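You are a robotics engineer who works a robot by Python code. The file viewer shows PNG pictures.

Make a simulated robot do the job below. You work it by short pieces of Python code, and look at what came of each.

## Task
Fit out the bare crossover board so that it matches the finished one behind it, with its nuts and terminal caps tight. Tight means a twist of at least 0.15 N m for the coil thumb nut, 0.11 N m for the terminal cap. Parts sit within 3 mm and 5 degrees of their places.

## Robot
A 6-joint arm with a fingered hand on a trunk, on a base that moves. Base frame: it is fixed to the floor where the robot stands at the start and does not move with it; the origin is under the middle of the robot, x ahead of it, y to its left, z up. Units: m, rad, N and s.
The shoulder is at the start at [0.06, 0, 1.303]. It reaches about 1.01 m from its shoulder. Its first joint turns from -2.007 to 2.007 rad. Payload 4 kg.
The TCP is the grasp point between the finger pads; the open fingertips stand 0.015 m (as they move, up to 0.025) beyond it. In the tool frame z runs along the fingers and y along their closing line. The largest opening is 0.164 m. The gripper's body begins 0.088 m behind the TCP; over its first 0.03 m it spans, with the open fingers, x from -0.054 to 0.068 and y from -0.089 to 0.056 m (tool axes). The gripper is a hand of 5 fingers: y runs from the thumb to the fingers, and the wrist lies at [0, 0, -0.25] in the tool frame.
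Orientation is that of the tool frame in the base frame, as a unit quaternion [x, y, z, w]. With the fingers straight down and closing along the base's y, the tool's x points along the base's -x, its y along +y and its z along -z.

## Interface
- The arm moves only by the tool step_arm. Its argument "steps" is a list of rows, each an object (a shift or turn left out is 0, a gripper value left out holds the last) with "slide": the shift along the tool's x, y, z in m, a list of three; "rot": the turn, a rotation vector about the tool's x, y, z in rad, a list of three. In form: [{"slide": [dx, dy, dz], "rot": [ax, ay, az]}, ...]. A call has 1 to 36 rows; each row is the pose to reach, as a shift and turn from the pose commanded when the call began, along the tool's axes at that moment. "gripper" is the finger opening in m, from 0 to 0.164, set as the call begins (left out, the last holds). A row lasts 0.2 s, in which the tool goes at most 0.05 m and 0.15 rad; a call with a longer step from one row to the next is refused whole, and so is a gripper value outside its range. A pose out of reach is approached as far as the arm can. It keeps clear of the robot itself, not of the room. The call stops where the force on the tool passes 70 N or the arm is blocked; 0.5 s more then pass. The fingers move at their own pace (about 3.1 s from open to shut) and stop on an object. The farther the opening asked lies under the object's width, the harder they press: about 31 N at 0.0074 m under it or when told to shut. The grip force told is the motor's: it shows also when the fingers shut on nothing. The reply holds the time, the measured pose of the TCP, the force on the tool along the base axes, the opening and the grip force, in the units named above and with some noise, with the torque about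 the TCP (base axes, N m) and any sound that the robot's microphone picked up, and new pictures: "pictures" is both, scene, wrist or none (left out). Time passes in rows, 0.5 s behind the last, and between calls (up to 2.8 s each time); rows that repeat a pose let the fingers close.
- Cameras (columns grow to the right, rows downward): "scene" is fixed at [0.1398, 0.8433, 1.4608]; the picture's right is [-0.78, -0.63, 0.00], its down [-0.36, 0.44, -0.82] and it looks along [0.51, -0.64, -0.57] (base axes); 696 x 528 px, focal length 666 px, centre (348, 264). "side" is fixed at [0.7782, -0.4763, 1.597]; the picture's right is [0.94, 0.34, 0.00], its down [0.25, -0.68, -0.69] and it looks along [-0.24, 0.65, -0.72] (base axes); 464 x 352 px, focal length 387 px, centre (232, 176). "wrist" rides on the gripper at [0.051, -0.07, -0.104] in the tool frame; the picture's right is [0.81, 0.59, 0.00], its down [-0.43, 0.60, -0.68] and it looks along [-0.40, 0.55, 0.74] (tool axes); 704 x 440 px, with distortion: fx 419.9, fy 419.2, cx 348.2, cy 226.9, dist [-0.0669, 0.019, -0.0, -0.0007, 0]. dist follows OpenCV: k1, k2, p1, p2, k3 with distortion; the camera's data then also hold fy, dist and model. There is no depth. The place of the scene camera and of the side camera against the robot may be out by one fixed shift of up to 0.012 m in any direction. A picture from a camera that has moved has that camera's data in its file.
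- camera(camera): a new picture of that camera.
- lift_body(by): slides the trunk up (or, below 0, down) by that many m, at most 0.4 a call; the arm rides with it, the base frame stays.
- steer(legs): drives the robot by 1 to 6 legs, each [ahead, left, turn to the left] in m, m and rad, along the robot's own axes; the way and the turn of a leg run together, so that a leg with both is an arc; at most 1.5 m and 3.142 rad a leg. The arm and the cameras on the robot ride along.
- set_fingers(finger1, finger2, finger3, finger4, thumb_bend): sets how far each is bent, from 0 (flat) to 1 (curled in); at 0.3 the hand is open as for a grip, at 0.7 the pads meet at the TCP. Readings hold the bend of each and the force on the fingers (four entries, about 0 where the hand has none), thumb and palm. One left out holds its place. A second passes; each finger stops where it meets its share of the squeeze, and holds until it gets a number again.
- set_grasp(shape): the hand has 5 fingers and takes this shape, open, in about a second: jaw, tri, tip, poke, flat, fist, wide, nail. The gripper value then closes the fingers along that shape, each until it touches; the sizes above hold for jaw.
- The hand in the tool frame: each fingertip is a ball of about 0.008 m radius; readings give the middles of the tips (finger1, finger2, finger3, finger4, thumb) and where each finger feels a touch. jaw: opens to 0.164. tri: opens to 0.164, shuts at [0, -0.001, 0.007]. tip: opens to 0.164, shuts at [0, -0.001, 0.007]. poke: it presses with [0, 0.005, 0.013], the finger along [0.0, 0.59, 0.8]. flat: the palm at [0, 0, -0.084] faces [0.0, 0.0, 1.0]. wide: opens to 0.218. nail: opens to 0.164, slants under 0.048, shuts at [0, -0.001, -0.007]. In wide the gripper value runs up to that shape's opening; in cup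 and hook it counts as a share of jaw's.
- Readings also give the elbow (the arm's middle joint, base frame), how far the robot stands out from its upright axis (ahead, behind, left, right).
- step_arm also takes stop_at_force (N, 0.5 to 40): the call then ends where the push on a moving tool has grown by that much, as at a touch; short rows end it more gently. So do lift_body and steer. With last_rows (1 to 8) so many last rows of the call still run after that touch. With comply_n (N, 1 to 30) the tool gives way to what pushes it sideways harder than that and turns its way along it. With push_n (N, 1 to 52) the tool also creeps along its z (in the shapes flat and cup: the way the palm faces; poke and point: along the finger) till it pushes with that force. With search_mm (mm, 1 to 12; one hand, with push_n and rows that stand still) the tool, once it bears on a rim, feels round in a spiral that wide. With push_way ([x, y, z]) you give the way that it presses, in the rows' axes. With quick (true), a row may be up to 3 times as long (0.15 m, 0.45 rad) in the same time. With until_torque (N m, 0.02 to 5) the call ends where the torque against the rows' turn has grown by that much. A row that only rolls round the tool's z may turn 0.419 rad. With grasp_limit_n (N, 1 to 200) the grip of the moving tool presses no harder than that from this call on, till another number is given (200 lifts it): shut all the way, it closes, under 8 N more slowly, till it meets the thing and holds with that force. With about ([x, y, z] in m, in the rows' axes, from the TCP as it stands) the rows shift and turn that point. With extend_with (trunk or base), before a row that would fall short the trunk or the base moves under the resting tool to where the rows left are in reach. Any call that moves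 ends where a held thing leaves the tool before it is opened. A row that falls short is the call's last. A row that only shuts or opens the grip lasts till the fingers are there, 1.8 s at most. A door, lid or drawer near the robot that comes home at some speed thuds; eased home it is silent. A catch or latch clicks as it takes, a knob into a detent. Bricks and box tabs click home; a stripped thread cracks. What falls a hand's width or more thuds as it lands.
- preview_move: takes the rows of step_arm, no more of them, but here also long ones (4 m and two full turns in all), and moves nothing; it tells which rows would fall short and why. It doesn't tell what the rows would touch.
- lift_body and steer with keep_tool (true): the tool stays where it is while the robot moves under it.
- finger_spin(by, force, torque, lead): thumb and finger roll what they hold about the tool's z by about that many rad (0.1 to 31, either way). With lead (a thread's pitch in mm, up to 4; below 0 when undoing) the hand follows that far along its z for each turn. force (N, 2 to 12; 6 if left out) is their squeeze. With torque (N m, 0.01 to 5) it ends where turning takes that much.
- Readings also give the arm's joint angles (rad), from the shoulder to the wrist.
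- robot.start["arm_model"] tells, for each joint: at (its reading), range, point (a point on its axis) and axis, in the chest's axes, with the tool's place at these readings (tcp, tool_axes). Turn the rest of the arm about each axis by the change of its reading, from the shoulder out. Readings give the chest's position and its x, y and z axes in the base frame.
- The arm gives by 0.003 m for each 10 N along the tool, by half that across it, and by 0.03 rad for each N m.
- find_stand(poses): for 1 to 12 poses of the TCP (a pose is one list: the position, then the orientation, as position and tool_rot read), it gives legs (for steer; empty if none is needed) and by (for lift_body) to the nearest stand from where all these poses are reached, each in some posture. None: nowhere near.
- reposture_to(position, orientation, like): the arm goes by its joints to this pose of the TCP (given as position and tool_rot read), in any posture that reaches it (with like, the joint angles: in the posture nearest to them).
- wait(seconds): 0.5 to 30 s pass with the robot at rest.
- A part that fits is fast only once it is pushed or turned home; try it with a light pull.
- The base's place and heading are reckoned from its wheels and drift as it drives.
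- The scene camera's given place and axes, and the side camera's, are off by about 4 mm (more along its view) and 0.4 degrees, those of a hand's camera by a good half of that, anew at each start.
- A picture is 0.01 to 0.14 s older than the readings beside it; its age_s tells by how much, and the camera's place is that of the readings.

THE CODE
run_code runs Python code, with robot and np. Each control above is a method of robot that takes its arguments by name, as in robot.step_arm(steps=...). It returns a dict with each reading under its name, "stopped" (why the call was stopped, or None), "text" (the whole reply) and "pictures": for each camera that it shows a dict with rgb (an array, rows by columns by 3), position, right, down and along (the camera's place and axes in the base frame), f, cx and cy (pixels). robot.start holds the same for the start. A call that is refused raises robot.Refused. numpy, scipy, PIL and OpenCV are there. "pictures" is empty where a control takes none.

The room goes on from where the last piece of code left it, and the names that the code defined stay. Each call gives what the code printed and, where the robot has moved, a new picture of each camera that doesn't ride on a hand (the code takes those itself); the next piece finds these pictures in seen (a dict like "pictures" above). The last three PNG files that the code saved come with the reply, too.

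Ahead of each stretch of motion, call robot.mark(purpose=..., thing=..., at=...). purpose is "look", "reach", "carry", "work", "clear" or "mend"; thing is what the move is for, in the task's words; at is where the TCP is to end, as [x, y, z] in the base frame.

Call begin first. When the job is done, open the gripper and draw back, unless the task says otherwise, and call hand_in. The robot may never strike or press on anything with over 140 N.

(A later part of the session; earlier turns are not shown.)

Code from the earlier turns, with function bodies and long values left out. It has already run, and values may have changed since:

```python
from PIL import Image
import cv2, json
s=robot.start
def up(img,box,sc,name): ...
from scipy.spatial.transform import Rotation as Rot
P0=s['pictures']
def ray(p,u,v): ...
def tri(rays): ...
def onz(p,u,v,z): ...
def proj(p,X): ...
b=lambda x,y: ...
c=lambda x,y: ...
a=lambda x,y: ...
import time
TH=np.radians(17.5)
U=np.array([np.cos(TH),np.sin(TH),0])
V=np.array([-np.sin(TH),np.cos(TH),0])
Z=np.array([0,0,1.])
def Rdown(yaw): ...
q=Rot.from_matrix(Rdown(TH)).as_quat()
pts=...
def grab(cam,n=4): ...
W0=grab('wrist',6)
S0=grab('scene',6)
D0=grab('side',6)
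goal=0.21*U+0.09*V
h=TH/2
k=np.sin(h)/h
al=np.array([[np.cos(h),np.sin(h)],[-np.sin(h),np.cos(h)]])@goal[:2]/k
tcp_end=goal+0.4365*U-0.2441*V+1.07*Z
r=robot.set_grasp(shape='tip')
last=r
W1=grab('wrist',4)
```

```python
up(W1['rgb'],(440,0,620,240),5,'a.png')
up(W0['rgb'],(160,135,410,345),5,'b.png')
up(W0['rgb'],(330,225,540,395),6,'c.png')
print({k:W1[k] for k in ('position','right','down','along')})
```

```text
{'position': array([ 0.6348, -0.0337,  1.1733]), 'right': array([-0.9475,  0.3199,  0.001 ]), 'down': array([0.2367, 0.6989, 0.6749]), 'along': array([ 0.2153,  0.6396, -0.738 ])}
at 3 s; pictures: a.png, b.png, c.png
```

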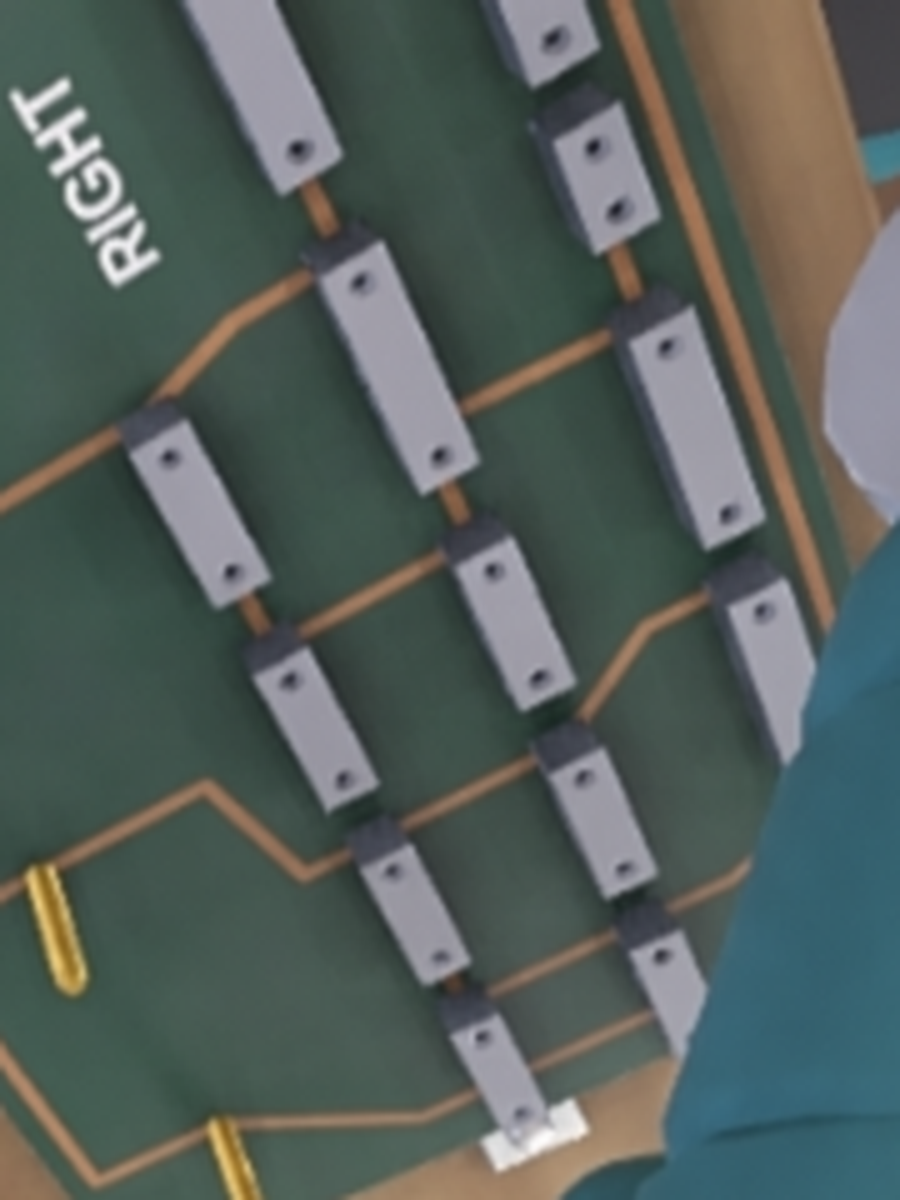

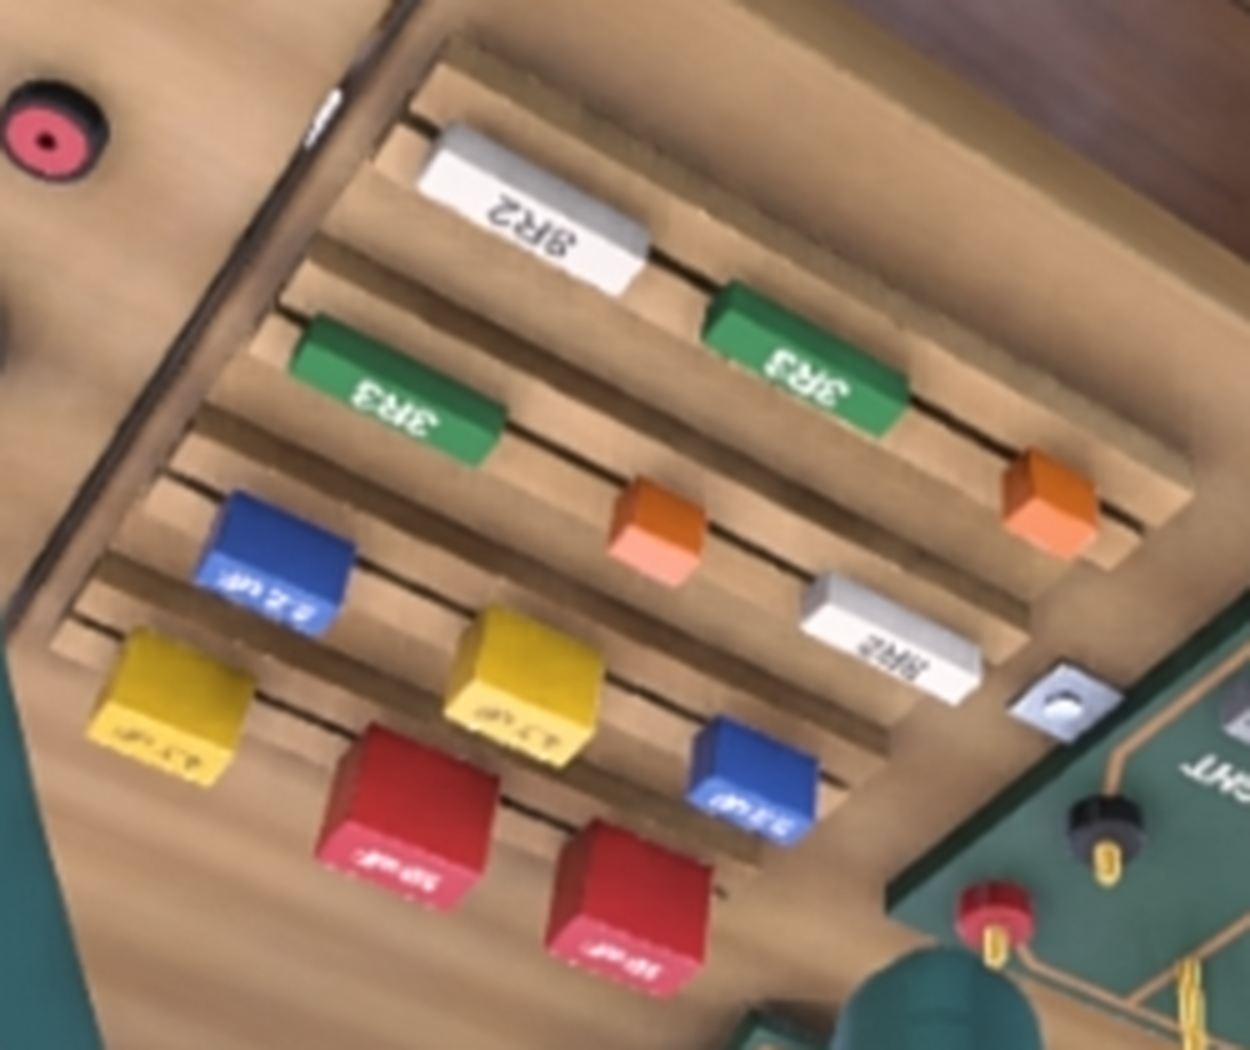

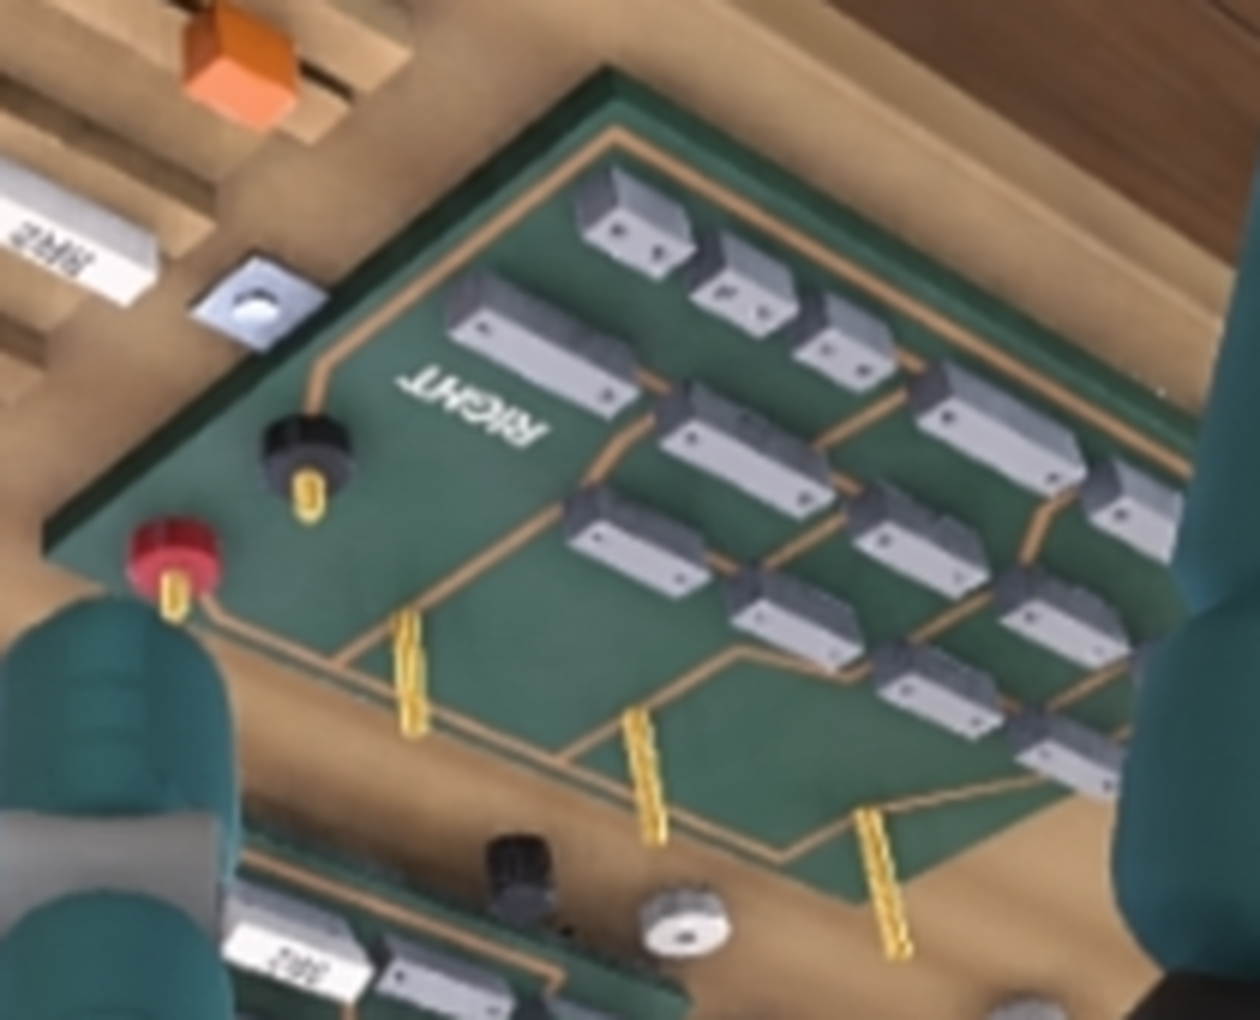

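```python
M=np.stack([U,V,Z],0)   # base -> bench
def tb(p):
    q=dict(p)
    for k in ('position','right','down','along'): q[k]=M@np.array(p[k],float)
    Rm=np.stack([q['right'],q['down'],q['along']],1);u_,_,vt=np.linalg.svd(Rm);Rm=u_@vt
    q['right'],q['down'],q['along']=Rm.T
    return q
w0,w1,s0,d0=tb(W0),tb(W1),tb(S0),tb(D0)
f1=lambda x,y:(440+x/5-.5,0+y/5-.5)
f0=lambda x,y:(330+x/6-.5,225+y/6-.5)
H1={'A4r':(170,457),'A4l':(232,573),'A3r':(291,681),'A3l':(344,780),'A2r':(393,871),'A2l':(440,957),'A1r':(483,1037),'A1l':(521,1113),'B5l':(298,150),'B4r':(362,282),'B4l':(441,456),'B3r':(494,570),'B3l':(539,678),'B2r':(584,778),'B2l':(625,868),'B1r':(661,956),'C5l':(554,39),'C4r':(597,147),'C4l':(618,209),'C3r':(668,347),'C3l':(728,513),'C2r':(764,610)}
H0={'C6r':(618,230),'C6l':(658,253),'C5r':(725,292),'C5l':(764,313),'C4r':(827,350),'C4l':(864,370),'C3r':(948,417),'C3l':(1053,478),'C2r':(1121,515),'B5r':(484,328),'B5l':(608,396),'B4r':(690,438),'B4l':(805,498),'B3r':(884,540),'B3l':(959,578),'B2r':(1038,618),'B2l':(1103,651),'A4r':(597,538),'A4l':(681,579),'A3r':(762,617),'A3l':(835,654),'A2r':(905,690),'A2l':(976,722),'A1r':(1044,754)}
for k in H1:
    if k in H0:
        X,e=tri([ray(w1,*f1(*H1[k])),ray(w0,*f0(*H0[k]))]);print(k,X,np.round(e,4))
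print()
for k in H1: print(k,onz(w1,*f1(*H1[k]),0.822))
HS={'A1l':(374,970),'A1r':(407,909),'B1l':(506,1007),'B1r':(534,944),'C1l':(639,1045),'C1r':(676,958),'C2l':(697,903),'C2r':(730,826),'B2l':(562,884),'B2r':(589,828)}
for k in HS: print('scene',k,onz(s0,*b(*HS[k]),0.824))
for k in ['C6r','C6l','C5r','C5l','B5r','B5l']: print('w0',k,onz(w0,*f0(*H0[k]),0.822))
g0=lambda x,y:(160+x/5-.5,135+y/5-.5)
RK={'or1':(g0(1048,522),b(885,368),c(128,762)),'gr1':(g0(803,377),b(923,295),c(118,900)),'wh1':(g0(532,220),b(957,205),c(103,1050)),
'wh2':(g0(890,655),b(724,350),c(263,775)),'or2':(g0(655,550),b(768,250),c(258,900)),'gr2':(g0(394,407),b(808,187),c(251,1056)),
'bl1':(g0(752,810),b(572,295),c(399,770)),'ye1':(g0(516,722),b(622,200),c(401,898)),'bl2':(g0(262,597),b(668,133),c(402,1050)),
'rd1':(g0(620,957),b(420,232),c(536,762)),'rd2':(g0(395,866),b(476,152),c(546,892)),'ye2':(g0(160,745),b(530,97),c(556,1058))}
RK0={}
for k,(p1,p2,p3) in RK.items():
    X,e=tri([ray(w0,*p1),ray(s0,*p2),ray(d0,*p3)]);print(k,X,np.round(e,4));RK0[k]=X
```

```text
A4r [ 0.5995 -0.0326  0.8248] [0.0013 0.0013]
A4l [ 0.5997 -0.005   0.8249] [0.0009 0.0009]
A3r [0.5998 0.0229 0.8245] [0.0007 0.0007]
A3l [0.6    0.0496 0.8249] [0.0008 0.0008]
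A2r [0.6001 0.0758 0.8256] [0.0008 0.0008]
A2l [0.6001 0.1036 0.825 ] [0.0008 0.0008]
A1r [0.6001 0.1311 0.8248] [0.0006 0.0006]
B5l [ 0.5599 -0.068   0.8247] [0.001 0.001]
B4r [ 0.5598 -0.0421  0.8247] [0.0013 0.0013]
B4l [ 0.56   -0.0046  0.8248] [0.001 0.001]
B3r [0.5599 0.0223 0.8253] [0.0008 0.0008]
B3l [0.5604 0.0501 0.8244] [0.0008 0.0008]
B2r [0.5602 0.0786 0.8244] [0. 0.]
B2l [0.5603 0.105  0.8242] [0.0005 0.0005]
C5l [ 0.5201 -0.0606  0.8246] [0.001 0.001]
C4r [ 0.52   -0.041   0.8253] [0.001 0.001]
C4l [ 0.5202 -0.029   0.8249] [0.0009 0.0009]
C3r [ 0.5204 -0.0008  0.8247] [0.0009 0.0009]
C3l [0.5207 0.0362 0.8252] [0.0009 0.0009]
C2r [0.5204 0.0604 0.8252] [0.0006 0.0006]

A4r [ 0.599  -0.0297  0.822 ]
A4l [ 0.5994 -0.0023  0.822 ]
A3r [0.5995 0.0255 0.822 ]
A3l [0.5997 0.0528 0.822 ]
A2r [0.5999 0.0798 0.822 ]
A2l [0.5998 0.1074 0.822 ]
A1r [0.5999 0.1347 0.822 ]
A1l [0.6004 0.1622 0.822 ]
B5l [ 0.5591 -0.0658  0.822 ]
B4r [ 0.5589 -0.0395  0.822 ]
B4l [ 0.5592 -0.0017  0.822 ]
B3r [0.5591 0.0256 0.822 ]
B3l [0.5598 0.0529 0.822 ]
B2r [0.5599 0.0807 0.822 ]
B2l [0.5598 0.1077 0.822 ]
B1r [0.5604 0.1355 0.822 ]
C5l [ 0.5189 -0.0584  0.822 ]
C4r [ 0.5187 -0.0382  0.822 ]
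C4l [ 0.519  -0.0264  0.822 ]
C3r [0.5193 0.0019 0.822 ]
C3l [0.5195 0.0395 0.822 ]
C2r [0.5194 0.0637 0.822 ]
scene A1l [0.5996 0.1651 0.824 ]
scene A1r [0.5992 0.1375 0.824 ]
scene B1l [0.5587 0.1651 0.824 ]
scene B1r [0.559  0.1376 0.824 ]
scene C1l [0.5185 0.1654 0.824 ]
scene C1r [0.518  0.1279 0.824 ]
scene C2l [0.5184 0.1031 0.824 ]
scene C2r [0.5178 0.0662 0.824 ]
scene B2l [0.5589 0.1101 0.824 ]
scene B2r [0.5585 0.083  0.824 ]
w0 C6r [ 0.5217 -0.1031  0.822 ]
w0 C6l [ 0.5218 -0.0913  0.822 ]
w0 C5r [ 0.5222 -0.0709  0.822 ]
w0 C5l [ 0.522  -0.0591  0.822 ]
w0 B5r [ 0.5613 -0.1045  0.822 ]
w0 B5l [ 0.5623 -0.0665  0.822 ]
or1 [ 0.5268 -0.1946  0.833 ] [0.0045 0.0014 0.0043]
gr1 [ 0.527  -0.2617  0.827 ] [0.0044 0.0024 0.0034]
wh1 [ 0.5264 -0.331   0.8285] [0.0025 0.0007 0.0023]
wh2 [ 0.5893 -0.1942  0.8269] [0.0043 0.0018 0.0038]
or2 [ 0.5889 -0.262   0.8325] [0.0037 0.0011 0.0036]
gr2 [ 0.5888 -0.3297  0.826 ] [0.0036 0.0021 0.0027]
bl1 [ 0.651  -0.1948  0.8368] [0.0036 0.0013 0.0033]
ye1 [ 0.6509 -0.2631  0.842 ] [0.0035 0.0013 0.0032]
bl2 [ 0.6505 -0.3306  0.8384] [0.0036 0.0017 0.0031]
rd1 [ 0.7132 -0.1963  0.8499] [0.0038 0.0013 0.0038]
rd2 [ 0.7128 -0.2632  0.8505] [0.0043 0.0012 0.0042]
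ye2 [ 0.7124 -0.3315  0.842 ] [0.002  0.0008 0.0018]
at 3 s; pictures: none, as the robot has not moved
```

```python
lib=r'''
LOG=[]
def Rb(yaw=0.0):
    y=np.array([np.cos(yaw),np.sin(yaw),0]);z=np.array([0,0,-1.]);return np.stack([np.cross(y,z),y,z],1)
def pose(r=None):
    r=r or last
    return M@np.array(r['position']), M@Rot.from_quat(r['tool_rot']).as_matrix()
def mark(purpose,thing,p):
    robot.mark(purpose=purpose,thing=thing,at=[round(float(x),4) for x in M.T@np.array(p,float)])
def brief(r):
    p,R=pose(r);e=Rot.from_matrix(R@Rb().T).as_rotvec()
    print('t',r['clock'],'p',p,'rot',np.round(np.degrees(e),2),'F',np.round(M@np.array(r['ft_force']),1),'M',np.round(M@np.array(r['moment']),2),'w',r['grip_width'],'gf',r['gripper_force'],'ff',r['finger forces'],'stop',r['stopped'])
    known=('clock','position','tool_rot','ft_force','moment','grip_width','gripper_force','shape','bend','finger forces','fingertips','joint angles','elbow','trunk travel','robot x','stands out','chest')
    for l in r['text'].split('\n'):
        if not l.startswith(known): print('   >',l)
def do(name,**kw):
    global last
    r=getattr(robot,name)(**kw);last=r;LOG.append((name,kw,{k:v for k,v in r.items() if k!='pictures'}));brief(r);return r
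def rows_from(poses,p0,R0):
    return [{'slide':[float(x) for x in R0.T@(p-p0)],'rot':[float(x) for x in Rot.from_matrix(R0.T@R).as_rotvec()]} for p,R in poses]
def curve(ctrl,rad=0.03):
    # polyline with rounded corners
    ctrl=[np.array(c,float) for c in ctrl];pts=[ctrl[0]]
    for i in range(1,len(ctrl)-1):
        a,b_,c_=ctrl[i-1],ctrl[i],ctrl[i+1]
        la,lc=np.linalg.norm(b_-a),np.linalg.norm(c_-b_)
        ra=min(rad,la*(0.6 if i==1 else 0.5));rc=min(rad,lc*(0.6 if i==len(ctrl)-2 else 0.5))
        A=b_+(a-b_)*ra/max(la,1e-9);C=b_+(c_-b_)*rc/max(lc,1e-9)
        for t in np.linspace(0,1,12): pts.append((1-t)**2*A+2*t*(1-t)*b_+t*t*C)
    pts.append(ctrl[-1]);pts=np.array(pts)
    s_=np.r_[0,np.cumsum(np.linalg.norm(np.diff(pts,axis=0),axis=1))]
    return pts,s_
def plan(ctrl,R1,step=0.04,nmin=2,rad=0.03,rspan=(0,1),p0=None,R0=None):
    if p0 is None: p0,R0=pose()
    pts,s_=curve([p0]+list(ctrl),rad);L=s_[-1]
    rv=Rot.from_matrix(R0.T@R1).as_rotvec()
    for n in range(nmin,37):
        t=np.arange(1,n+1)/n;f=0.25*t+0.75*(t*t*(3-2*t))
        g=np.clip((f-rspan[0])/(rspan[1]-rspan[0]),0,1)
        if np.max(np.diff(np.r_[0,f]))*L<=step and np.max(np.diff(np.r_[0,g]))*np.linalg.norm(rv)<=0.145: break
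    poses=[(np.array([np.interp(x*L,s_,pts[:,k]) for k in range(3)]),R0@Rot.from_rotvec(rv*y).as_matrix()) for x,y in zip(f,g)]
    return rows_from(poses,p0,R0)
def go(ctrl,R1=None,step=0.04,nmin=2,rad=0.03,rspan=(0,1),**kw):
    if R1 is None: R1=pose()[1]
    return do('step_arm',steps=plan(ctrl,R1,step,nmin,rad,rspan),**kw)
PICS={}
def shot(name,n=3,save='a.png'):
    p=tb(grab('wrist',n));p['tool']=pose();p['read']={k:v for k,v in last.items() if k!='pictures'};PICS[name]=p
    if save: Image.fromarray(p['rgb']).resize((1408,880),Image.LANCZOS).save(save)
    return p
'''
open('lib.py','w').write(lib);exec(lib)
tgt=RK0['wh2'].copy();tgt[2]=0.94
mark('reach','8R2 resistor',[tgt[0],tgt[1],0.83])
r=go([tgt],Rb(0),gripper=0.026)
print(r['fingertips'],r['bend'],r['joint angles'])
p=shot('over1')
```

```text
t 7.1 p [ 0.5881 -0.1946  0.9415] rot [ 0.02  0.16 -0.09] F [0.1 0.6 0.3] M [-0.01 -0.03 -0.04] w 0.0256 gf 0.1 ff [0.0, 0.1, 0.1, 0.0, 0.1, 0.0] stop None
   > joints allow a turn about the tool's z of: [3.665, -2.269]
[[0.1099, -0.0346, -0.0086], [0.0119, 0.0174, 0.0068], [-0.0121, 0.016, 0.0067], [-0.1098, -0.0353, -0.0072], [-0.001, -0.021, 0.0078]] [0.05, 0.64, 0.64, 0.05, 0.64] [0.728, 0.665, 0.0, 2.117, 0.0, 0.36, -0.73]
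at 7 s; pictures: scene, side, a.png
```

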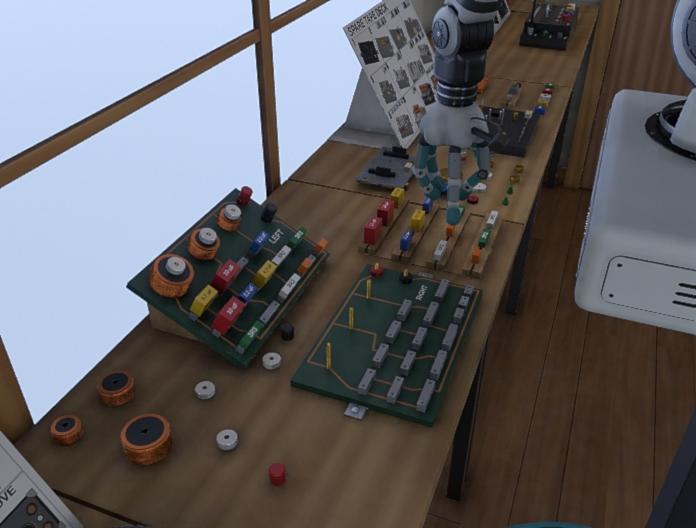

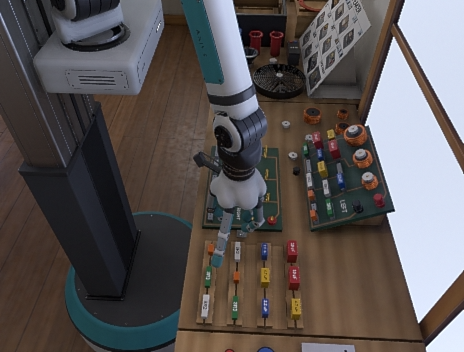

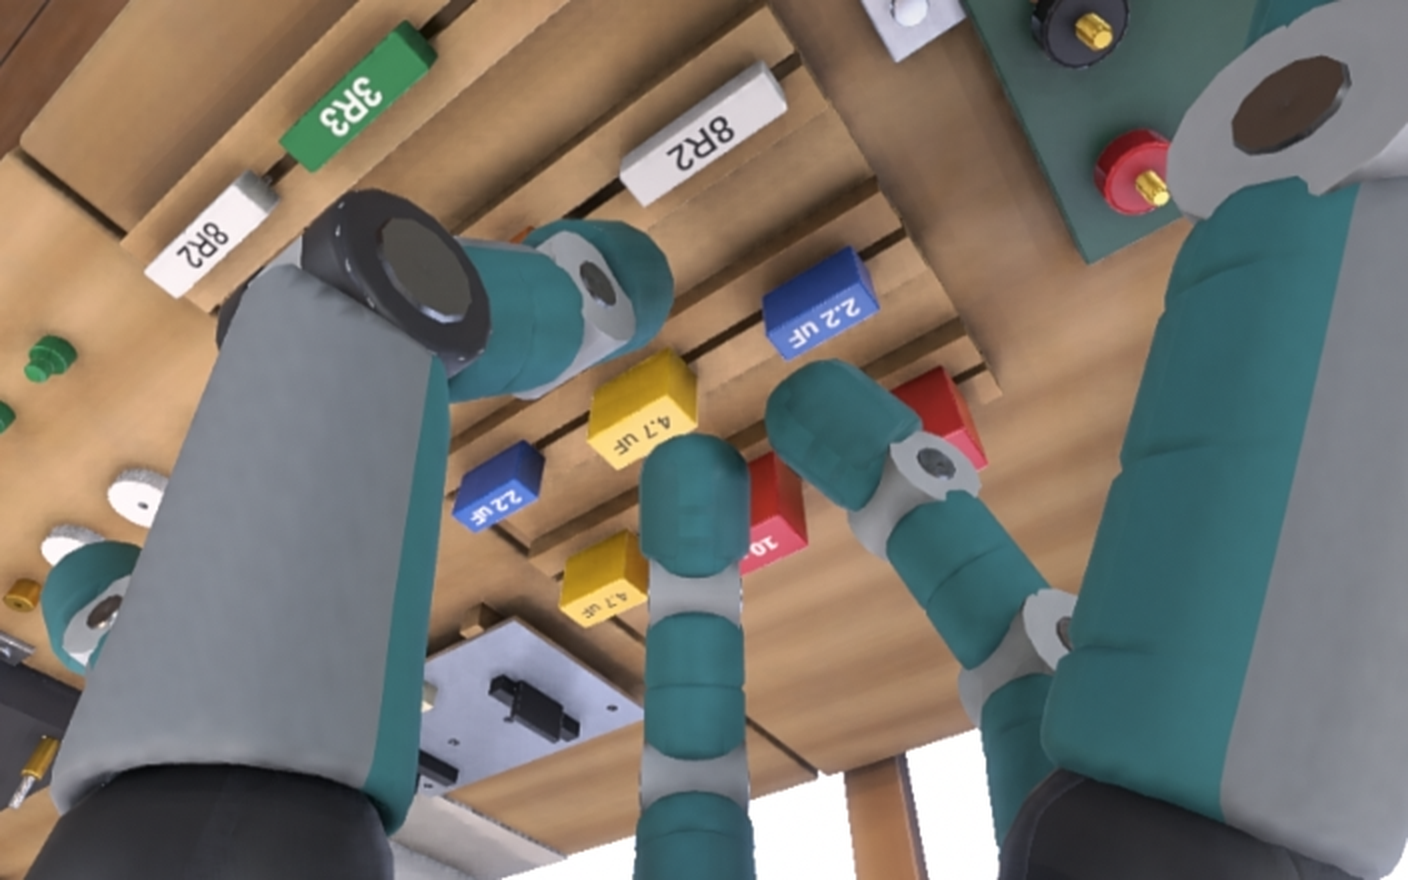

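```python
# nominal hand-eye
obs=[(s['position'],s['tool_rot'],W0),(LOG[0][2]['position'],LOG[0][2]['tool_rot'],None)]
for nm,pp,(tp,tR) in [('w0',w0,pose(s)),('o1',PICS['over1'],PICS['over1']['tool'])]:
    Rc=np.stack([pp['right'],pp['down'],pp['along']],1)
    print(nm,tR.T@(pp['position']-tp));print((tR.T@Rc).T)
p=PICS['over1'];tp,tR=p['tool']
tips=np.array(p['read']['fingertips'])
print(proj(p,tp+tips@tR.T)*2)
def in_tool(p,u,v):
    o,d=ray(p,u,v);tp,tR=p['tool'];return tR.T@(o-tp),tR.T@d
def on_finger(p,u,v,ang,off):
    o,d=in_tool(p,u/2-.5,v/2-.5);e=np.array([np.cos(ang),np.sin(ang),0]);n=np.array([np.sin(ang),-np.cos(ang),0])
    if o@n<0:n=-n
    X=o+d*(off-o@n)/(d@n);return np.round([X@e,X[2]],4)
print('f2 dip',on_finger(p,935,462,np.radians(54),0.008),'pip',on_finger(p,1065,630,np.radians(54),0.009))
print('th dip',on_finger(p,597,284,np.radians(-90),0.008),'pip',on_finger(p,426,266,np.radians(-90),0.009))
up(seen['scene']['rgb'],(400,90,520,240),7,'b.png')
up(seen['side']['rgb'],(190,150,290,280),8,'c.png')
```

```text
w0 [ 0.0492 -0.0695 -0.1043]
[[ 0.8091  0.5877  0.0017]
 [-0.4315  0.596  -0.6772]
 [-0.399   0.5472  0.7358]]
o1 [ 0.0508 -0.0701 -0.1045]
[[ 0.8081  0.5891 -0.0009]
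 [-0.4341  0.5945 -0.6769]
 [-0.3982  0.5474  0.7361]]
[[1512.5195 -372.0911]
 [ 812.1367  416.7564]
 [ 695.5214  471.3523]
 [ 119.4384  583.0843]
 [ 612.8007  297.4839]]
f2 dip [ 0.0367 -0.0081] pip [ 0.0491 -0.0383]
th dip [ 0.0328 -0.0125] pip [ 0.0538 -0.0385]
at 7 s; pictures: b.png, c.png
```

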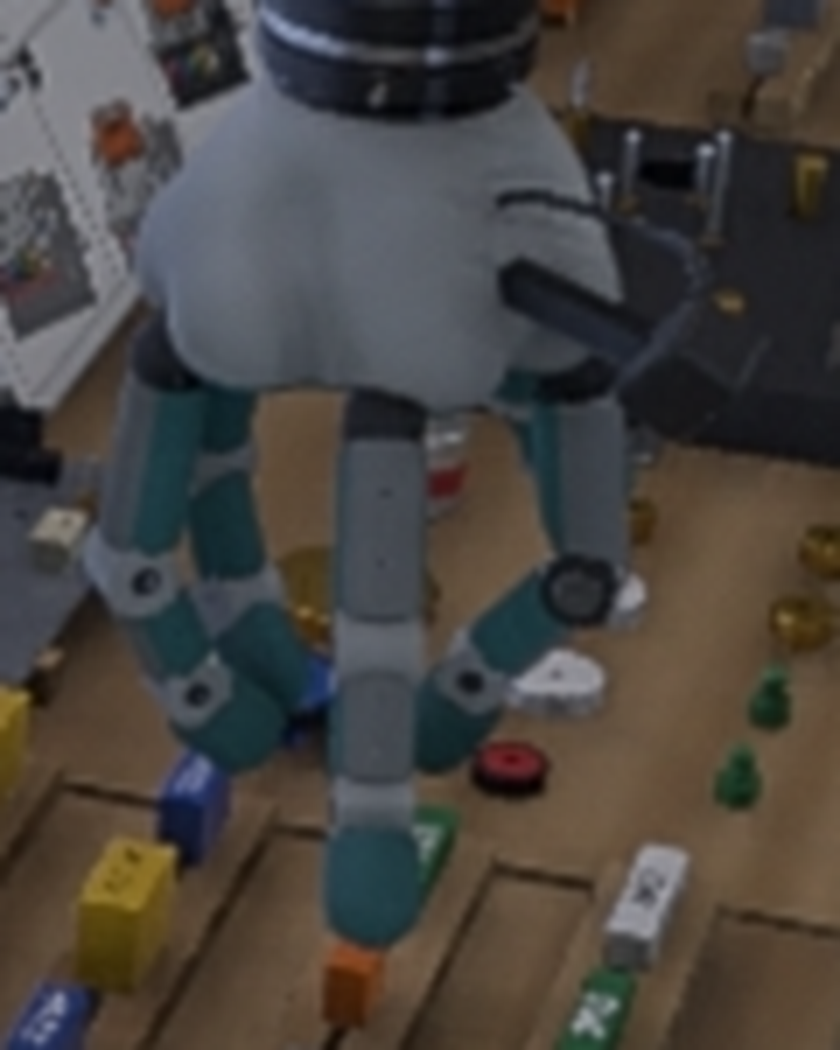

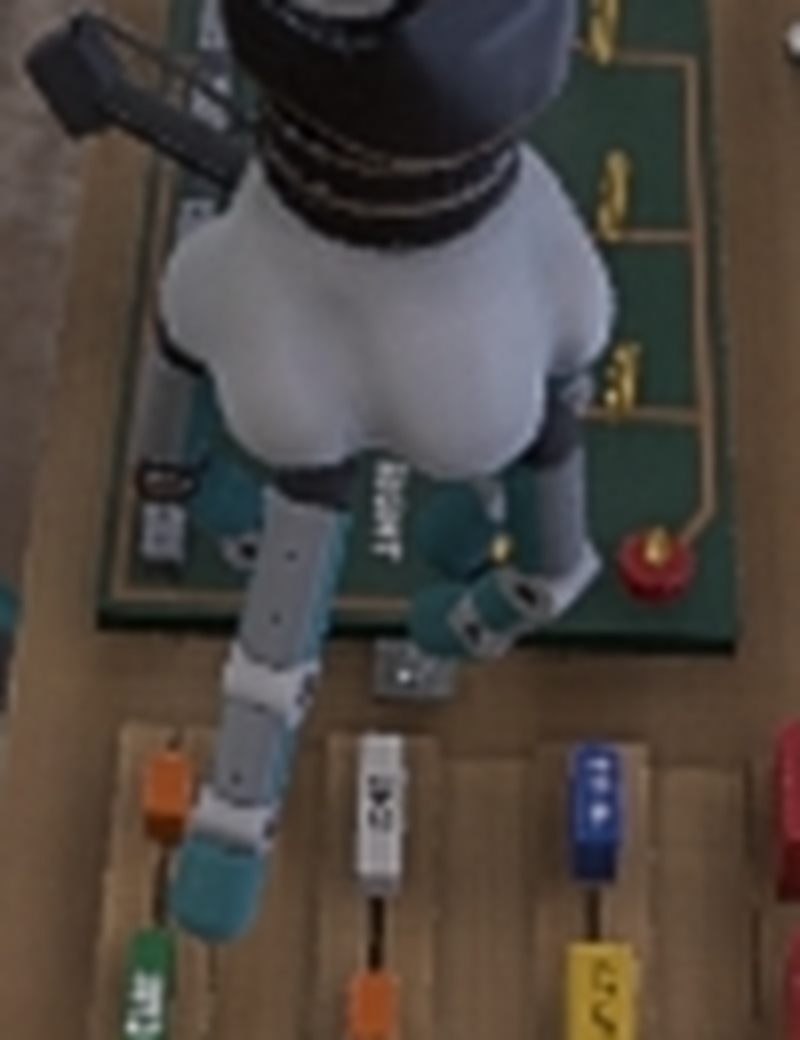

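```python
lib2=r'''
from scipy.ndimage import map_coordinates, gaussian_filter
from scipy.optimize import least_squares
SG=np.array([[sx,sy,sz] for sx in(-1,1) for sy in(-1,1) for sz in(-1,1)],float)
EDGES=[(i,j) for i in range(8) for j in range(i+1,8) if np.sum(SG[i]!=SG[j])==1]
def adj(p,d):
    q=dict(p);Rc=np.stack([p['right'],p['down'],p['along']],1)
    q['position']=p['position']+Rc@d[:3];Rn=Rc@Rot.from_rotvec(d[3:]).as_matrix()
    q['right'],q['down'],q['along']=Rn.T;return q
def Rz(a): return np.array([[np.cos(a),-np.sin(a),0],[np.sin(a),np.cos(a),0],[0,0,1]])
def hand_mask(p,grow=0.0015):
    h,w=p['rgb'].shape[:2];m=np.zeros((h,w),np.uint8)
    if 'tool' not in p: return m
    tp,tR=p['tool'];tips=np.array(p['read']['fingertips'])
    for i,t in enumerate(tips):
        r=np.hypot(t[0],t[1]);ang=np.radians([-18,54,126,198,-90][i]);e=np.array([np.cos(ang),np.sin(ang),0]);zz=np.array([0,0,1.])
        base=e*0.045-zz*0.100
        k=np.clip((r-0.021)/0.07,-0.3,1.4)
        a1=np.radians(39-42*k);a2=np.radians(31-42*k)
        dip=t+0.022*(e*np.sin(a1)-zz*np.cos(a1));pip=dip+0.032*(e*np.sin(a2)-zz*np.cos(a2))
        for A,B,ra in((t,dip,0.0088),(dip,pip,0.0095),(pip,base,0.0125)):
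            for s_ in np.linspace(0,1,14):
                X=tp+tR@(A+(B-A)*s_);D=X-p['position'];dist=np.linalg.norm(D);dn=D/dist
                e1=np.cross(dn,[0.3,0.2,1]);e1/=np.linalg.norm(e1);e2=np.cross(dn,e1);th=np.linspace(0,2*np.pi,16,endpoint=False)
                ring=X+(ra+grow)*(np.outer(np.cos(th),e1)+np.outer(np.sin(th),e2))
                if np.min((ring-p['position'])@p['along'])<0.004: continue
                q={k_:v for k_,v in p.items() if k_!='dist'};uv=proj(q,ring)
                if np.abs(uv-[352,220]).max()<600: uv=proj(p,ring)
                cv2.fillConvexPoly(m,np.round(np.clip(uv,-5000,5000)).astype(np.int32),1)
    return m
def occluded(o,X,boxes,skip):
    occ=np.zeros(len(X),bool)
    for k,(c_,R,hs) in boxes.items():
        if k==skip: continue
        ol=R.T@(o-c_);dl=(X-o)@R;h2=hs-0.0002
        with np.errstate(divide='ignore',invalid='ignore'):
            t1=(-h2-ol)/dl;t2=(h2-ol)/dl
        tn=np.minimum(t1,t2).max(1);tf=np.maximum(t1,t2).min(1)
        occ|=(tn<tf)&(tn<0.998)&(tf>0)
    return occ
def edge_find(img,uv,nrm,rng):
    tg=np.stack([-nrm[:,1],nrm[:,0]],1);ds=np.arange(-rng-1,rng+1.01,0.25)
    prof=0
    for a_ in(-1.5,-0.5,0.5,1.5):
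        pts=uv[:,None,:]+nrm[:,None,:]*ds[None,:,None]+tg[:,None,:]*a_
        prof=prof+np.stack([map_coordinates(img[...,c_],[pts[...,1],pts[...,0]],order=1,mode='nearest') for c_ in range(3)],-1)/4
    g=np.linalg.norm(prof[:,4:]-prof[:,:-4],axis=2);dd=ds[2:-2]
    sc=g*np.exp(-0.5*(dd/(rng*0.9))**2);i=np.clip(sc.argmax(1),1,len(dd)-2);n=np.arange(len(i))
    for _ in range(4):
        i=np.clip(i+np.where(g[n,i+1]>g[n,i],1,np.where(g[n,i-1]>g[n,i],-1,0)),1,len(dd)-2)
    ok=(g[n,i]>=g[n,i-1])&(g[n,i]>=g[n,i+1])
    W_=np.clip(g-0.6*g[n,i][:,None],0,None)*(np.abs(dd[None,:]-dd[i][:,None])<=1.5)
    off=(W_*dd).sum(1)/np.maximum(W_.sum(1),1e-9)
    return off,g[n,i]*ok
def fimg(p):
    if 'fimg' not in p: p['fimg']=gaussian_filter(p['rgb'].astype(float),(0.5,0.5,0))
    return p['fimg']
def box_meas(p,boxes,names,rng,mask=None,gmin=10,bottom=True,spacing=2.5):
    img=fimg(p);h,w=img.shape[:2];out={}
    for k in names:
        c_,R,hs=boxes[k];ol=R.T@(p['position']-c_);L=[];T=[]
        if (c_-p['position'])@p['along']<0.04: continue
        dd=c_-p['position']
        if dd@p['along']/np.linalg.norm(dd)<0.6: continue
        for i,j in EDGES:
            fx=[a_ for a_ in range(3) if SG[i,a_]==SG[j,a_]]
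            vis=[ol[a_]*SG[i,a_]>hs[a_] for a_ in fx]
            if not any(vis): continue
            if not bottom and SG[i,2]<0 and SG[j,2]<0: continue
            e=proj(p,c_+(SG[[i,j]]*hs)@R.T);ln=np.linalg.norm(e[1]-e[0])
            if ln<6: continue
            # skip edges of faces seen nearly edge-on
            thin=False
            for a_,v_ in zip(fx,vis):
                if v_:
                    o_=[x for x in fx if x!=a_][0];m1=(SG[i]+SG[j])/2;m2=m1.copy();m2[o_]*=-1
                    e2=proj(p,c_+(np.array([m1,m2])*hs)@R.T);t_=(e[1]-e[0])/ln
                    if abs((e2[1]-e2[0])@np.array([-t_[1],t_[0]]))<2.5: thin=True
            if thin: continue
            n=max(1,int((ln-5)/spacing));ts=np.linspace(2.5/ln,1-2.5/ln,n) if n>1 else np.array([.5])
            L.append(SG[i]+(SG[j]-SG[i])*ts[:,None]);T.append(np.tile((SG[j]-SG[i])/2,(n,1)))
        if not L: continue
        L=np.concatenate(L);T=np.concatenate(T);X=c_+(L*hs)@R.T;uv=proj(p,X);t=proj(p,X+1e-4*T@R.T)-uv;t/=np.linalg.norm(t,axis=1)[:,None]
        nrm=np.stack([-t[:,1],t[:,0]],1)
        ok=(uv[:,0]>4)&(uv[:,0]<w-5)&(uv[:,1]>4)&(uv[:,1]<h-5)&~occluded(p['position'],X,boxes,k)
        if mask is not None: ok&=mask[np.clip(uv[:,1].round().astype(int),0,h-1),np.clip(uv[:,0].round().astype(int),0,w-1)]==0
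        if ok.sum()<3: continue
        L,uv,nrm=L[ok],uv[ok],nrm[ok];off,g=edge_find(img,uv,nrm,rng);ok=g>gmin
        if ok.sum()<3: continue
        out[k]=(L[ok],(uv+nrm*off[:,None])[ok],nrm[ok],np.clip(g[ok]/30,0.3,1))
    return out
def box_res(p,box,m):
    c_,R,hs=box;L,q,nrm,wt=m
    return ((proj(p,c_+(L*hs)@R.T)-q)*nrm).sum(1)*wt
def draw(p,boxes,name,box=None,sc=2,meas=None,mask=None,pts=None):
    h,w=p['rgb'].shape[:2];x0,y0,x1,y1=[int(v) for v in (box or (0,0,w,h))];x0=max(x0,0);y0=max(y0,0);x1=min(x1,w);y1=min(y1,h)
    im=np.array(Image.fromarray(p['rgb'][y0:y1,x0:x1]).resize((int((x1-x0)*sc),int((y1-y0)*sc)),Image.LANCZOS))
    f=lambda uv:tuple(np.round(np.clip(((uv-[x0,y0]+.5)*sc-.5),-1e4,1e4)*16).astype(int).tolist())
    if mask is not None:
        for cn in cv2.findContours(mask,cv2.RETR_LIST,cv2.CHAIN_APPROX_NONE)[0]:
            for q in cn[:,0,:][::2]: cv2.circle(im,f(q.astype(float)),12,(255,0,255),-1,cv2.LINE_AA,4)
    for k,(c_,R,hs) in boxes.items():
        dd=c_-p['position']
        if dd@p['along']/np.linalg.norm(dd)<0.6: continue
        ol=R.T@(p['position']-c_);uv=proj(p,c_+(SG*hs)@R.T)
        for i,j in EDGES:
            if any(ol[a_]*SG[i,a_]>hs[a_] for a_ in range(3) if SG[i,a_]==SG[j,a_]): cv2.line(im,f(uv[i]),f(uv[j]),(0,255,255),1,cv2.LINE_AA,4)
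    if meas:
        for k,m in meas.items():
            for q in m[1]: cv2.circle(im,f(q),20,(255,0,0),-1,cv2.LINE_AA,4)
    if pts is not None:
        for q in proj(p,pts): cv2.circle(im,f(q),20,(255,255,0),-1,cv2.LINE_AA,4)
    Image.fromarray(im).save(name)
'''
open('lib2.py','w').write(lib2);exec(lib2)
p=PICS['over1']
h2=lambda x,y:(x/2-.5,y/2-.5)
for nm,zt,cs in [('wh2',0.829,[(620,175),(645,206),(787,105),(764,73)]),('gr1',0.828,[(280,141),(311,171),(429,67),(396,33)]),('bl1',0.839,[(764,331),(786,359),(879,307),(860,279)]),('ye1',0.844,[(588,440),(617,469),(698,424),(673,394)])]:
    print(nm);print(np.array([onz(p,*h2(*c_),zt) for c_ in cs]))
for nm,zt,cs in [('rd1',0.851,[(548,935),(668,997),(710,958),(575,905)]),('or1',0.834,[(1003,517),(1066,558),(1097,531),(1035,489)])]:
    print(nm);print(np.array([onz(w0,*g0(*c_),zt) for c_ in cs]))
print(np.array([onz(w1,*f1(*c_),0.825) for c_ in [(320,277),(384,241),(479,463),(421,494),(132,448),(188,418),(270,580),(218,608),(552,138),(622,100),(660,217),(596,253)]]))
```

```text
wh2
[[ 0.5836 -0.2174  0.829 ]
 [ 0.5946 -0.2176  0.829 ]
 [ 0.5942 -0.1708  0.829 ]
 [ 0.584  -0.1712  0.829 ]]
gr1
[[ 0.5219 -0.2844  0.828 ]
 [ 0.5323 -0.2847  0.828 ]
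 [ 0.5331 -0.238   0.828 ]
 [ 0.5226 -0.2384  0.828 ]]
bl1
[[ 0.6429 -0.2106  0.839 ]
 [ 0.6554 -0.2107  0.839 ]
 [ 0.6555 -0.179   0.839 ]
 [ 0.6441 -0.179   0.839 ]]
ye1
[[ 0.6417 -0.2776  0.844 ]
 [ 0.6571 -0.2783  0.844 ]
 [ 0.6571 -0.2451  0.844 ]
 [ 0.6428 -0.2441  0.844 ]]
rd1
[[ 0.7135 -0.2219  0.851 ]
 [ 0.7196 -0.1809  0.851 ]
 [ 0.6967 -0.1817  0.851 ]
 [ 0.6973 -0.2228  0.851 ]]
or1
[[ 0.5319 -0.209   0.834 ]
 [ 0.5337 -0.1893  0.834 ]
 [ 0.5227 -0.1891  0.834 ]
 [ 0.5208 -0.2086  0.834 ]]
[[ 0.5647 -0.0459  0.825 ]
 [ 0.5536 -0.0454  0.825 ]
 [ 0.5544  0.0016  0.825 ]
 [ 0.5651  0.0012  0.825 ]
 [ 0.6037 -0.0368  0.825 ]
 [ 0.5933 -0.0361  0.825 ]
 [ 0.5942  0.0012  0.825 ]
 [ 0.6044  0.0009  0.825 ]
 [ 0.5249 -0.0454  0.825 ]
 [ 0.5137 -0.0446  0.825 ]
 [ 0.5143 -0.0228  0.825 ]
 [ 0.5251 -0.023   0.825 ]]
at 7 s; pictures: none, as the robot has not moved
```

```python
lib3=r'''
SOCK={'A1':'m','A2':'m','A3':'m','A4':'m','B1':'m','B2':'m','B3':'m','B4':'l','B5':'l','C1':'l','C2':'l','C3':'l','C4':'s','C5':'s','C6':'s'}
PITCH={'m':0.0275,'l':0.0375,'s':0.012}
def boxes_of(Q,view=None):
    B={};bu,bv,by,bz=Q['board'];Rb_=Rz(by)
    for k,t in SOCK.items():
        w,h=Q['sockwh'];l=Q['sockl']['sml'.index(t)]
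        c_=np.array([bu,bv,0])+Rb_@np.array([Q['rows']['ABC'.index(k[0])],Q['sv_'+k][0],bz-h/2])
        B[k]=(c_,Rb_,np.array([w,l,h])/2)
    for k in (view['rack'] if view is not None else INRACK):
        w,l,h=Q['size_'+k[:2]];u,v,yaw=Q['p_'+k]
        B[k]=(np.array([u,v,Q['rackz'][0]+h/2]),Rz(yaw),np.array([w,l,h])/2)
    for k,sk in (view['placed'] if view is not None else PLACED).items():
        w,l,h=Q['size_'+k[:2]];c_=B[sk][0].copy();c_[2]=bz+h/2+0.0002
        B[k]=(c_,Rb_,np.array([w,l,h])/2)
    return B
def cam_of(Q,nm):
    vw=VIEWS[nm];p=vw['p']
    if vw['kind']=='wrist':
        p=adj(p,Q['he'])
    return adj(p,Q['d_'+nm])
def gfit(Q,free,views,rngs,verbose=True):
    for rng in rngs:
        meas={}
        for nm in views:
            vw=VIEWS[nm];fimg(vw['p']);p=cam_of(Q,nm);B=boxes_of(Q,vw)
            if 'mask' not in vw: vw['mask']=hand_mask(p)
            names=list(B);B2=dict(B);B2.update(vw.get('extra',{}))
            meas[nm]=box_meas(p,B2,names,rng*vw.get('rs',1),vw['mask'],gmin=vw.get('gmin',10));vw['meas']=meas[nm]
        x0=np.concatenate([Q[k] for k in free]);ix=np.cumsum([0]+[len(Q[k]) for k in free])
        def unpack(x):
            q=dict(Q)
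            for k,i,j in zip(free,ix[:-1],ix[1:]): q[k]=x[i:j]
            return q
        def vres(q,nm):
            p=cam_of(q,nm);B=boxes_of(q,VIEWS[nm]);ms=meas[nm]
            if not ms: return np.zeros(0)
            X=np.concatenate([B[k][0]+(m[0]*B[k][2])@B[k][1].T for k,m in ms.items()])
            return ((proj(p,X)-cat[nm][0])*cat[nm][1]).sum(1)*cat[nm][2]*VIEWS[nm].get('w',1)
        cat={nm:[np.concatenate([m[i] for m in meas[nm].values()]) for i in(1,2,3)] for nm in views if meas[nm]}
        mu=np.concatenate([PRI[k][0] for k in free]);sg=np.concatenate([PRI[k][1] for k in free])
        own=[k for k,i,j in zip(free,ix[:-1],ix[1:]) for _ in range(j-i)]
        x=x0.copy()
        for it in range(3):
            q=unpack(x);r0={nm:vres(q,nm) for nm in views};rr=np.concatenate(list(r0.values()))
            if it==0:
                J=np.zeros((len(rr),len(x)))
                for i in range(len(x)):
                    xx=x.copy();xx[i]+=1e-6;q2=unpack(xx)
                    J[:,i]=np.concatenate([(vres(q2,nm)-r0[nm]) if (not own[i].startswith('d_') or own[i]=='d_'+nm) else 0*r0[nm] for nm in views])/1e-6
            wt=1/(1+(rr/(0.25*rng))**2)/1.0**2
            H=J.T@(J*wt[:,None])+np.diag(1/sg**2);x=x-np.linalg.solve(H,J.T@(wt*rr)+(x-mu)/sg**2)
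        Q=unpack(x)
        if verbose: print('rng',rng,{nm:(len(v),round(float(np.median(np.abs(v))),2)) for nm,v in r0.items() if len(v)})
    sd=np.sqrt(np.diag(np.linalg.inv(H)))
    return Q,{k:sd[i:j] for k,i,j in zip(free,ix[:-1],ix[1:])}
def setp(k,v,sg):
    Q[k]=np.array(v,float);PRI[k]=(np.array(v,float),np.array(sg,float)*np.ones(len(v)))
def addview(nm,p,kind='wrist',st=0.0004,sr=0.0012,**kw):
    VIEWS[nm]=dict(p=p,kind=kind,rack=list(INRACK),placed=dict(PLACED),**kw);setp('d_'+nm,[0]*6,[st]*3+[sr]*3)
'''
open('lib3.py','w').write(lib3);exec(lib3)
Q={};PRI={};VIEWS={};INRACK=list(RK0);PLACED={}
setp('he',[0]*6,[.0025]*3+[.004]*3)
setp('board',[0.5598,0.0,0,0.825],[.01,1e-6,.02,.005]);setp('rows',[.04,0,-.04],[.001,1e-6,.001])
setp('sockwh',[.0106,.011],.002);setp('sockl',[.022,.0375,.0475],.002)
sv=dict(A1=.146,A2=.091,A3=.036,A4=-.019,B1=.146,B2=.091,B3=.036,B4=-.0235,B5=-.087,C1=.142,C2=.079,C3=.0175,C4=-.035,C5=-.0665,C6=-.098)
for k,v in sv.items(): setp('sv_'+k,[v],.004)
for k,v in dict(wh=[.011,.046,.011],gr=[.010,.046,.010],bl=[.011,.032,.020],ye=[.015,.033,.025],rd=[.018,.038,.032],**{'or':[.010,.019,.016]}).items(): setp('size_'+k,v,.003)
setp('rackz',[0.818],.005)
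for k,X in RK0.items(): setp('p_'+k,[X[0]-0.0005,X[1]+.001,0],[.005,.005,.03])
w0['tool']=pose(s);w0['read']=s;w1['tool']=(M@np.array([0.6628,0.0482,1.0692]),M@Rot.from_quat([-0.15,0.989,0,-0.001]).as_matrix());w1['read']={'fingertips':[[0.1116,-0.0357,-0.01],[0.0534,0.074,0.007],[-0.053,0.0734,0.0071],[-0.1121,-0.0359,-0.0098],[-0.0005,-0.0901,0.0069]]}
addview('w0',w0,st=0.004,sr=0.005);addview('w1',w1);addview('over1',PICS['over1'],rs=1.5)
addview('s0',s0,'fixed',0.01,0.01,gmin=6);addview('d0',d0,'fixed',0.01,0.01,gmin=6,rs=0.8)
# coarse camera alignment from picked points
def align(nm,X,uv):
    f=lambda d:np.r_[(proj(adj(VIEWS[nm]['p'],d),X)-uv).ravel(),d/PRI['d_'+nm][1]]
    r=least_squares(f,np.zeros(6),x_scale=1e-3);Q['d_'+nm]=r.x;print(nm,r.x,np.abs(r.fun[:-6]).mean())
B=boxes_of(Q)
hole=lambda B,k:B[k[:2]][0]+B[k[:2]][1]@np.array([0,PITCH[SOCK[k[:2]]]/2*(1 if k[2]=='l' else -1),B[k[:2]][2][2]])
top=lambda B,k:B[k][0]+B[k][1][:,2]*B[k][2][2]
align('w0',np.array([hole(B,k) for k in H0]+[top(B,k) for k in RK]),np.array([f0(*v) for v in H0.values()]+[v[0] for v in RK.values()]))
align('s0',np.array([hole(B,k) for k in HS]+[top(B,k) for k in RK]),np.array([b(*v) for v in HS.values()]+[v[1] for v in RK.values()]))
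DS={'A1':(298,268),'A4':(291,488),'B5':(208,588),'C6':(127,604),'C1':(162,277)}
align('d0',np.array([top(B,k) for k in DS]+[top(B,k) for k in RK]),np.array([c(*v) for v in DS.values()]+[v[2] for v in RK.values()]))
t0=time.time()
Q,SD=gfit(Q,list(Q),list(VIEWS),[3,2.5,2,1.5,1.5]);print(time.time()-t0)
for k in Q: print(k,Q[k],SD[k])
draw(cam_of(Q,'over1'),boxes_of(Q),'a.png',mask=VIEWS['over1']['mask'])
draw(cam_of(Q,'w0'),boxes_of(Q),'b.png',box=(160,135,540,380),sc=4)
draw(cam_of(Q,'s0'),boxes_of(Q),'c.png',box=(330,170,520,430),sc=5)
```

```text
w0 [ 0.0054  0.      0.0051 -0.0033 -0.0047 -0.002 ] 0.4929657423846435
s0 [-0.0015 -0.0054  0.0094 -0.003   0.0028 -0.0024] 0.2776882975679749
d0 [-0.0025 -0.0048  0.0097 -0.0105  0.0055  0.0044] 0.36683919322342967
rng 3 {'w0': (690, 0.19), 'w1': (360, 0.08), 'over1': (516, 0.13), 's0': (225, 0.12), 'd0': (71, 0.21)}
rng 2.5 {'w0': (708, 0.17), 'w1': (371, 0.08), 'over1': (523, 0.1), 's0': (294, 0.12), 'd0': (74, 0.18)}
rng 2 {'w0': (700, 0.17), 'w1': (363, 0.07), 'over1': (511, 0.09), 's0': (287, 0.13), 'd0': (76, 0.18)}
rng 1.5 {'w0': (701, 0.16), 'w1': (384, 0.07), 'over1': (511, 0.09), 's0': (285, 0.12), 'd0': (78, 0.18)}
rng 1.5 {'w0': (700, 0.16), 'w1': (383, 0.07), 'over1': (511, 0.09), 's0': (276, 0.12), 'd0': (78, 0.16)}
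7.848095655441284
he [ 0.0005 -0.0001 -0.0008 -0.0026  0.0011 -0.0019] [0.0009 0.0015 0.0016 0.0022 0.0026 0.0025]
board [ 0.559   0.     -0.0044  0.8269] [0.0008 0.     0.0031 0.0022]
rows [ 0.0397  0.     -0.0397] [0.0002 0.     0.0002]
sockwh [0.0111 0.0115] [0.0001 0.0003]
sockl [0.0222 0.0376 0.0475] [0.0005 0.0004 0.0005]
sv_A1 [0.1462] [0.0013]
sv_A2 [0.0918] [0.0011]
sv_A3 [0.0372] [0.0009]
sv_A4 [-0.0172] [0.0007]
sv_B1 [0.1462] [0.0013]
sv_B2 [0.0917] [0.001]
sv_B3 [0.0373] [0.0008]
sv_B4 [-0.0221] [0.0007]
sv_B5 [-0.0856] [0.0007]
sv_C1 [0.1413] [0.0015]
sv_C2 [0.08] [0.001]
sv_C3 [0.0186] [0.0008]
sv_C4 [-0.0339] [0.0006]
sv_C5 [-0.0657] [0.0007]
sv_C6 [-0.0974] [0.001]
size_wh [0.0117 0.0474 0.0105] [0.0001 0.0003 0.0003]
size_gr [0.0098 0.047  0.0111] [0.0003 0.0004 0.0004]
size_bl [0.0123 0.0319 0.021 ] [0.0002 0.0003 0.0003]
size_ye [0.0165 0.0331 0.0255] [0.0003 0.0003 0.0003]
size_rd [0.0201 0.0389 0.0323] [0.0003 0.0005 0.0003]
size_or [0.0115 0.0192 0.0168] [0.0007 0.001  0.0007]
rackz [0.8178] [0.0022]
p_or1 [ 0.5281 -0.1942  0.0024] [0.0009 0.0011 0.0281]
p_gr1 [ 0.5269 -0.2615  0.0026] [0.0007 0.0008 0.0117]
p_wh1 [ 0.5279 -0.3293 -0.0046] [0.0008 0.001  0.0078]
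p_wh2 [ 0.5901 -0.1945 -0.0052] [0.0006 0.0006 0.0052]
p_or2 [ 0.5896 -0.2619 -0.0001] [0.0009 0.001  0.0282]
p_gr2 [ 0.5882 -0.3297  0.0004] [0.0008 0.0014 0.0174]
p_bl1 [ 0.6515 -0.1949 -0.005 ] [0.0006 0.0006 0.0106]
p_ye1 [ 0.6513 -0.2625  0.0002] [0.0007 0.0008 0.0136]
p_bl2 [ 0.6507 -0.3298  0.0037] [0.0008 0.001  0.0203]
p_rd1 [ 0.7131 -0.1951  0.001 ] [0.0007 0.0007 0.0106]
p_rd2 [ 0.7127 -0.2629 -0.004 ] [0.0008 0.0009 0.016 ]
p_ye2 [ 0.7124 -0.3302 -0.0028] [0.0009 0.0011 0.0164]
d_w0 [ 0.003  -0.0001  0.0015 -0.0014 -0.0021  0.0006] [0.0017 0.0017 0.0015 0.003  0.0026 0.0018]
d_w1 [ 0.      0.     -0.0001 -0.0001  0.0002  0.0003] [0.0004 0.0004 0.0004 0.0011 0.0011 0.0011]
d_over1 [-0.     -0.      0.0001 -0.0001  0.     -0.0005] [0.0004 0.0004 0.0004 0.0011 0.0011 0.0011]
d_s0 [ 0.0016 -0.0014  0.014   0.0017  0.0001 -0.0014] [0.0041 0.0039 0.0043 0.0034 0.0037 0.0042]
d_d0 [-0.0004  0.0028  0.009  -0.0003  0.0035  0.0034] [0.0061 0.0063 0.0049 0.0073 0.006  0.0064]
at 7 s; pictures: a.png, b.png, c.png
```

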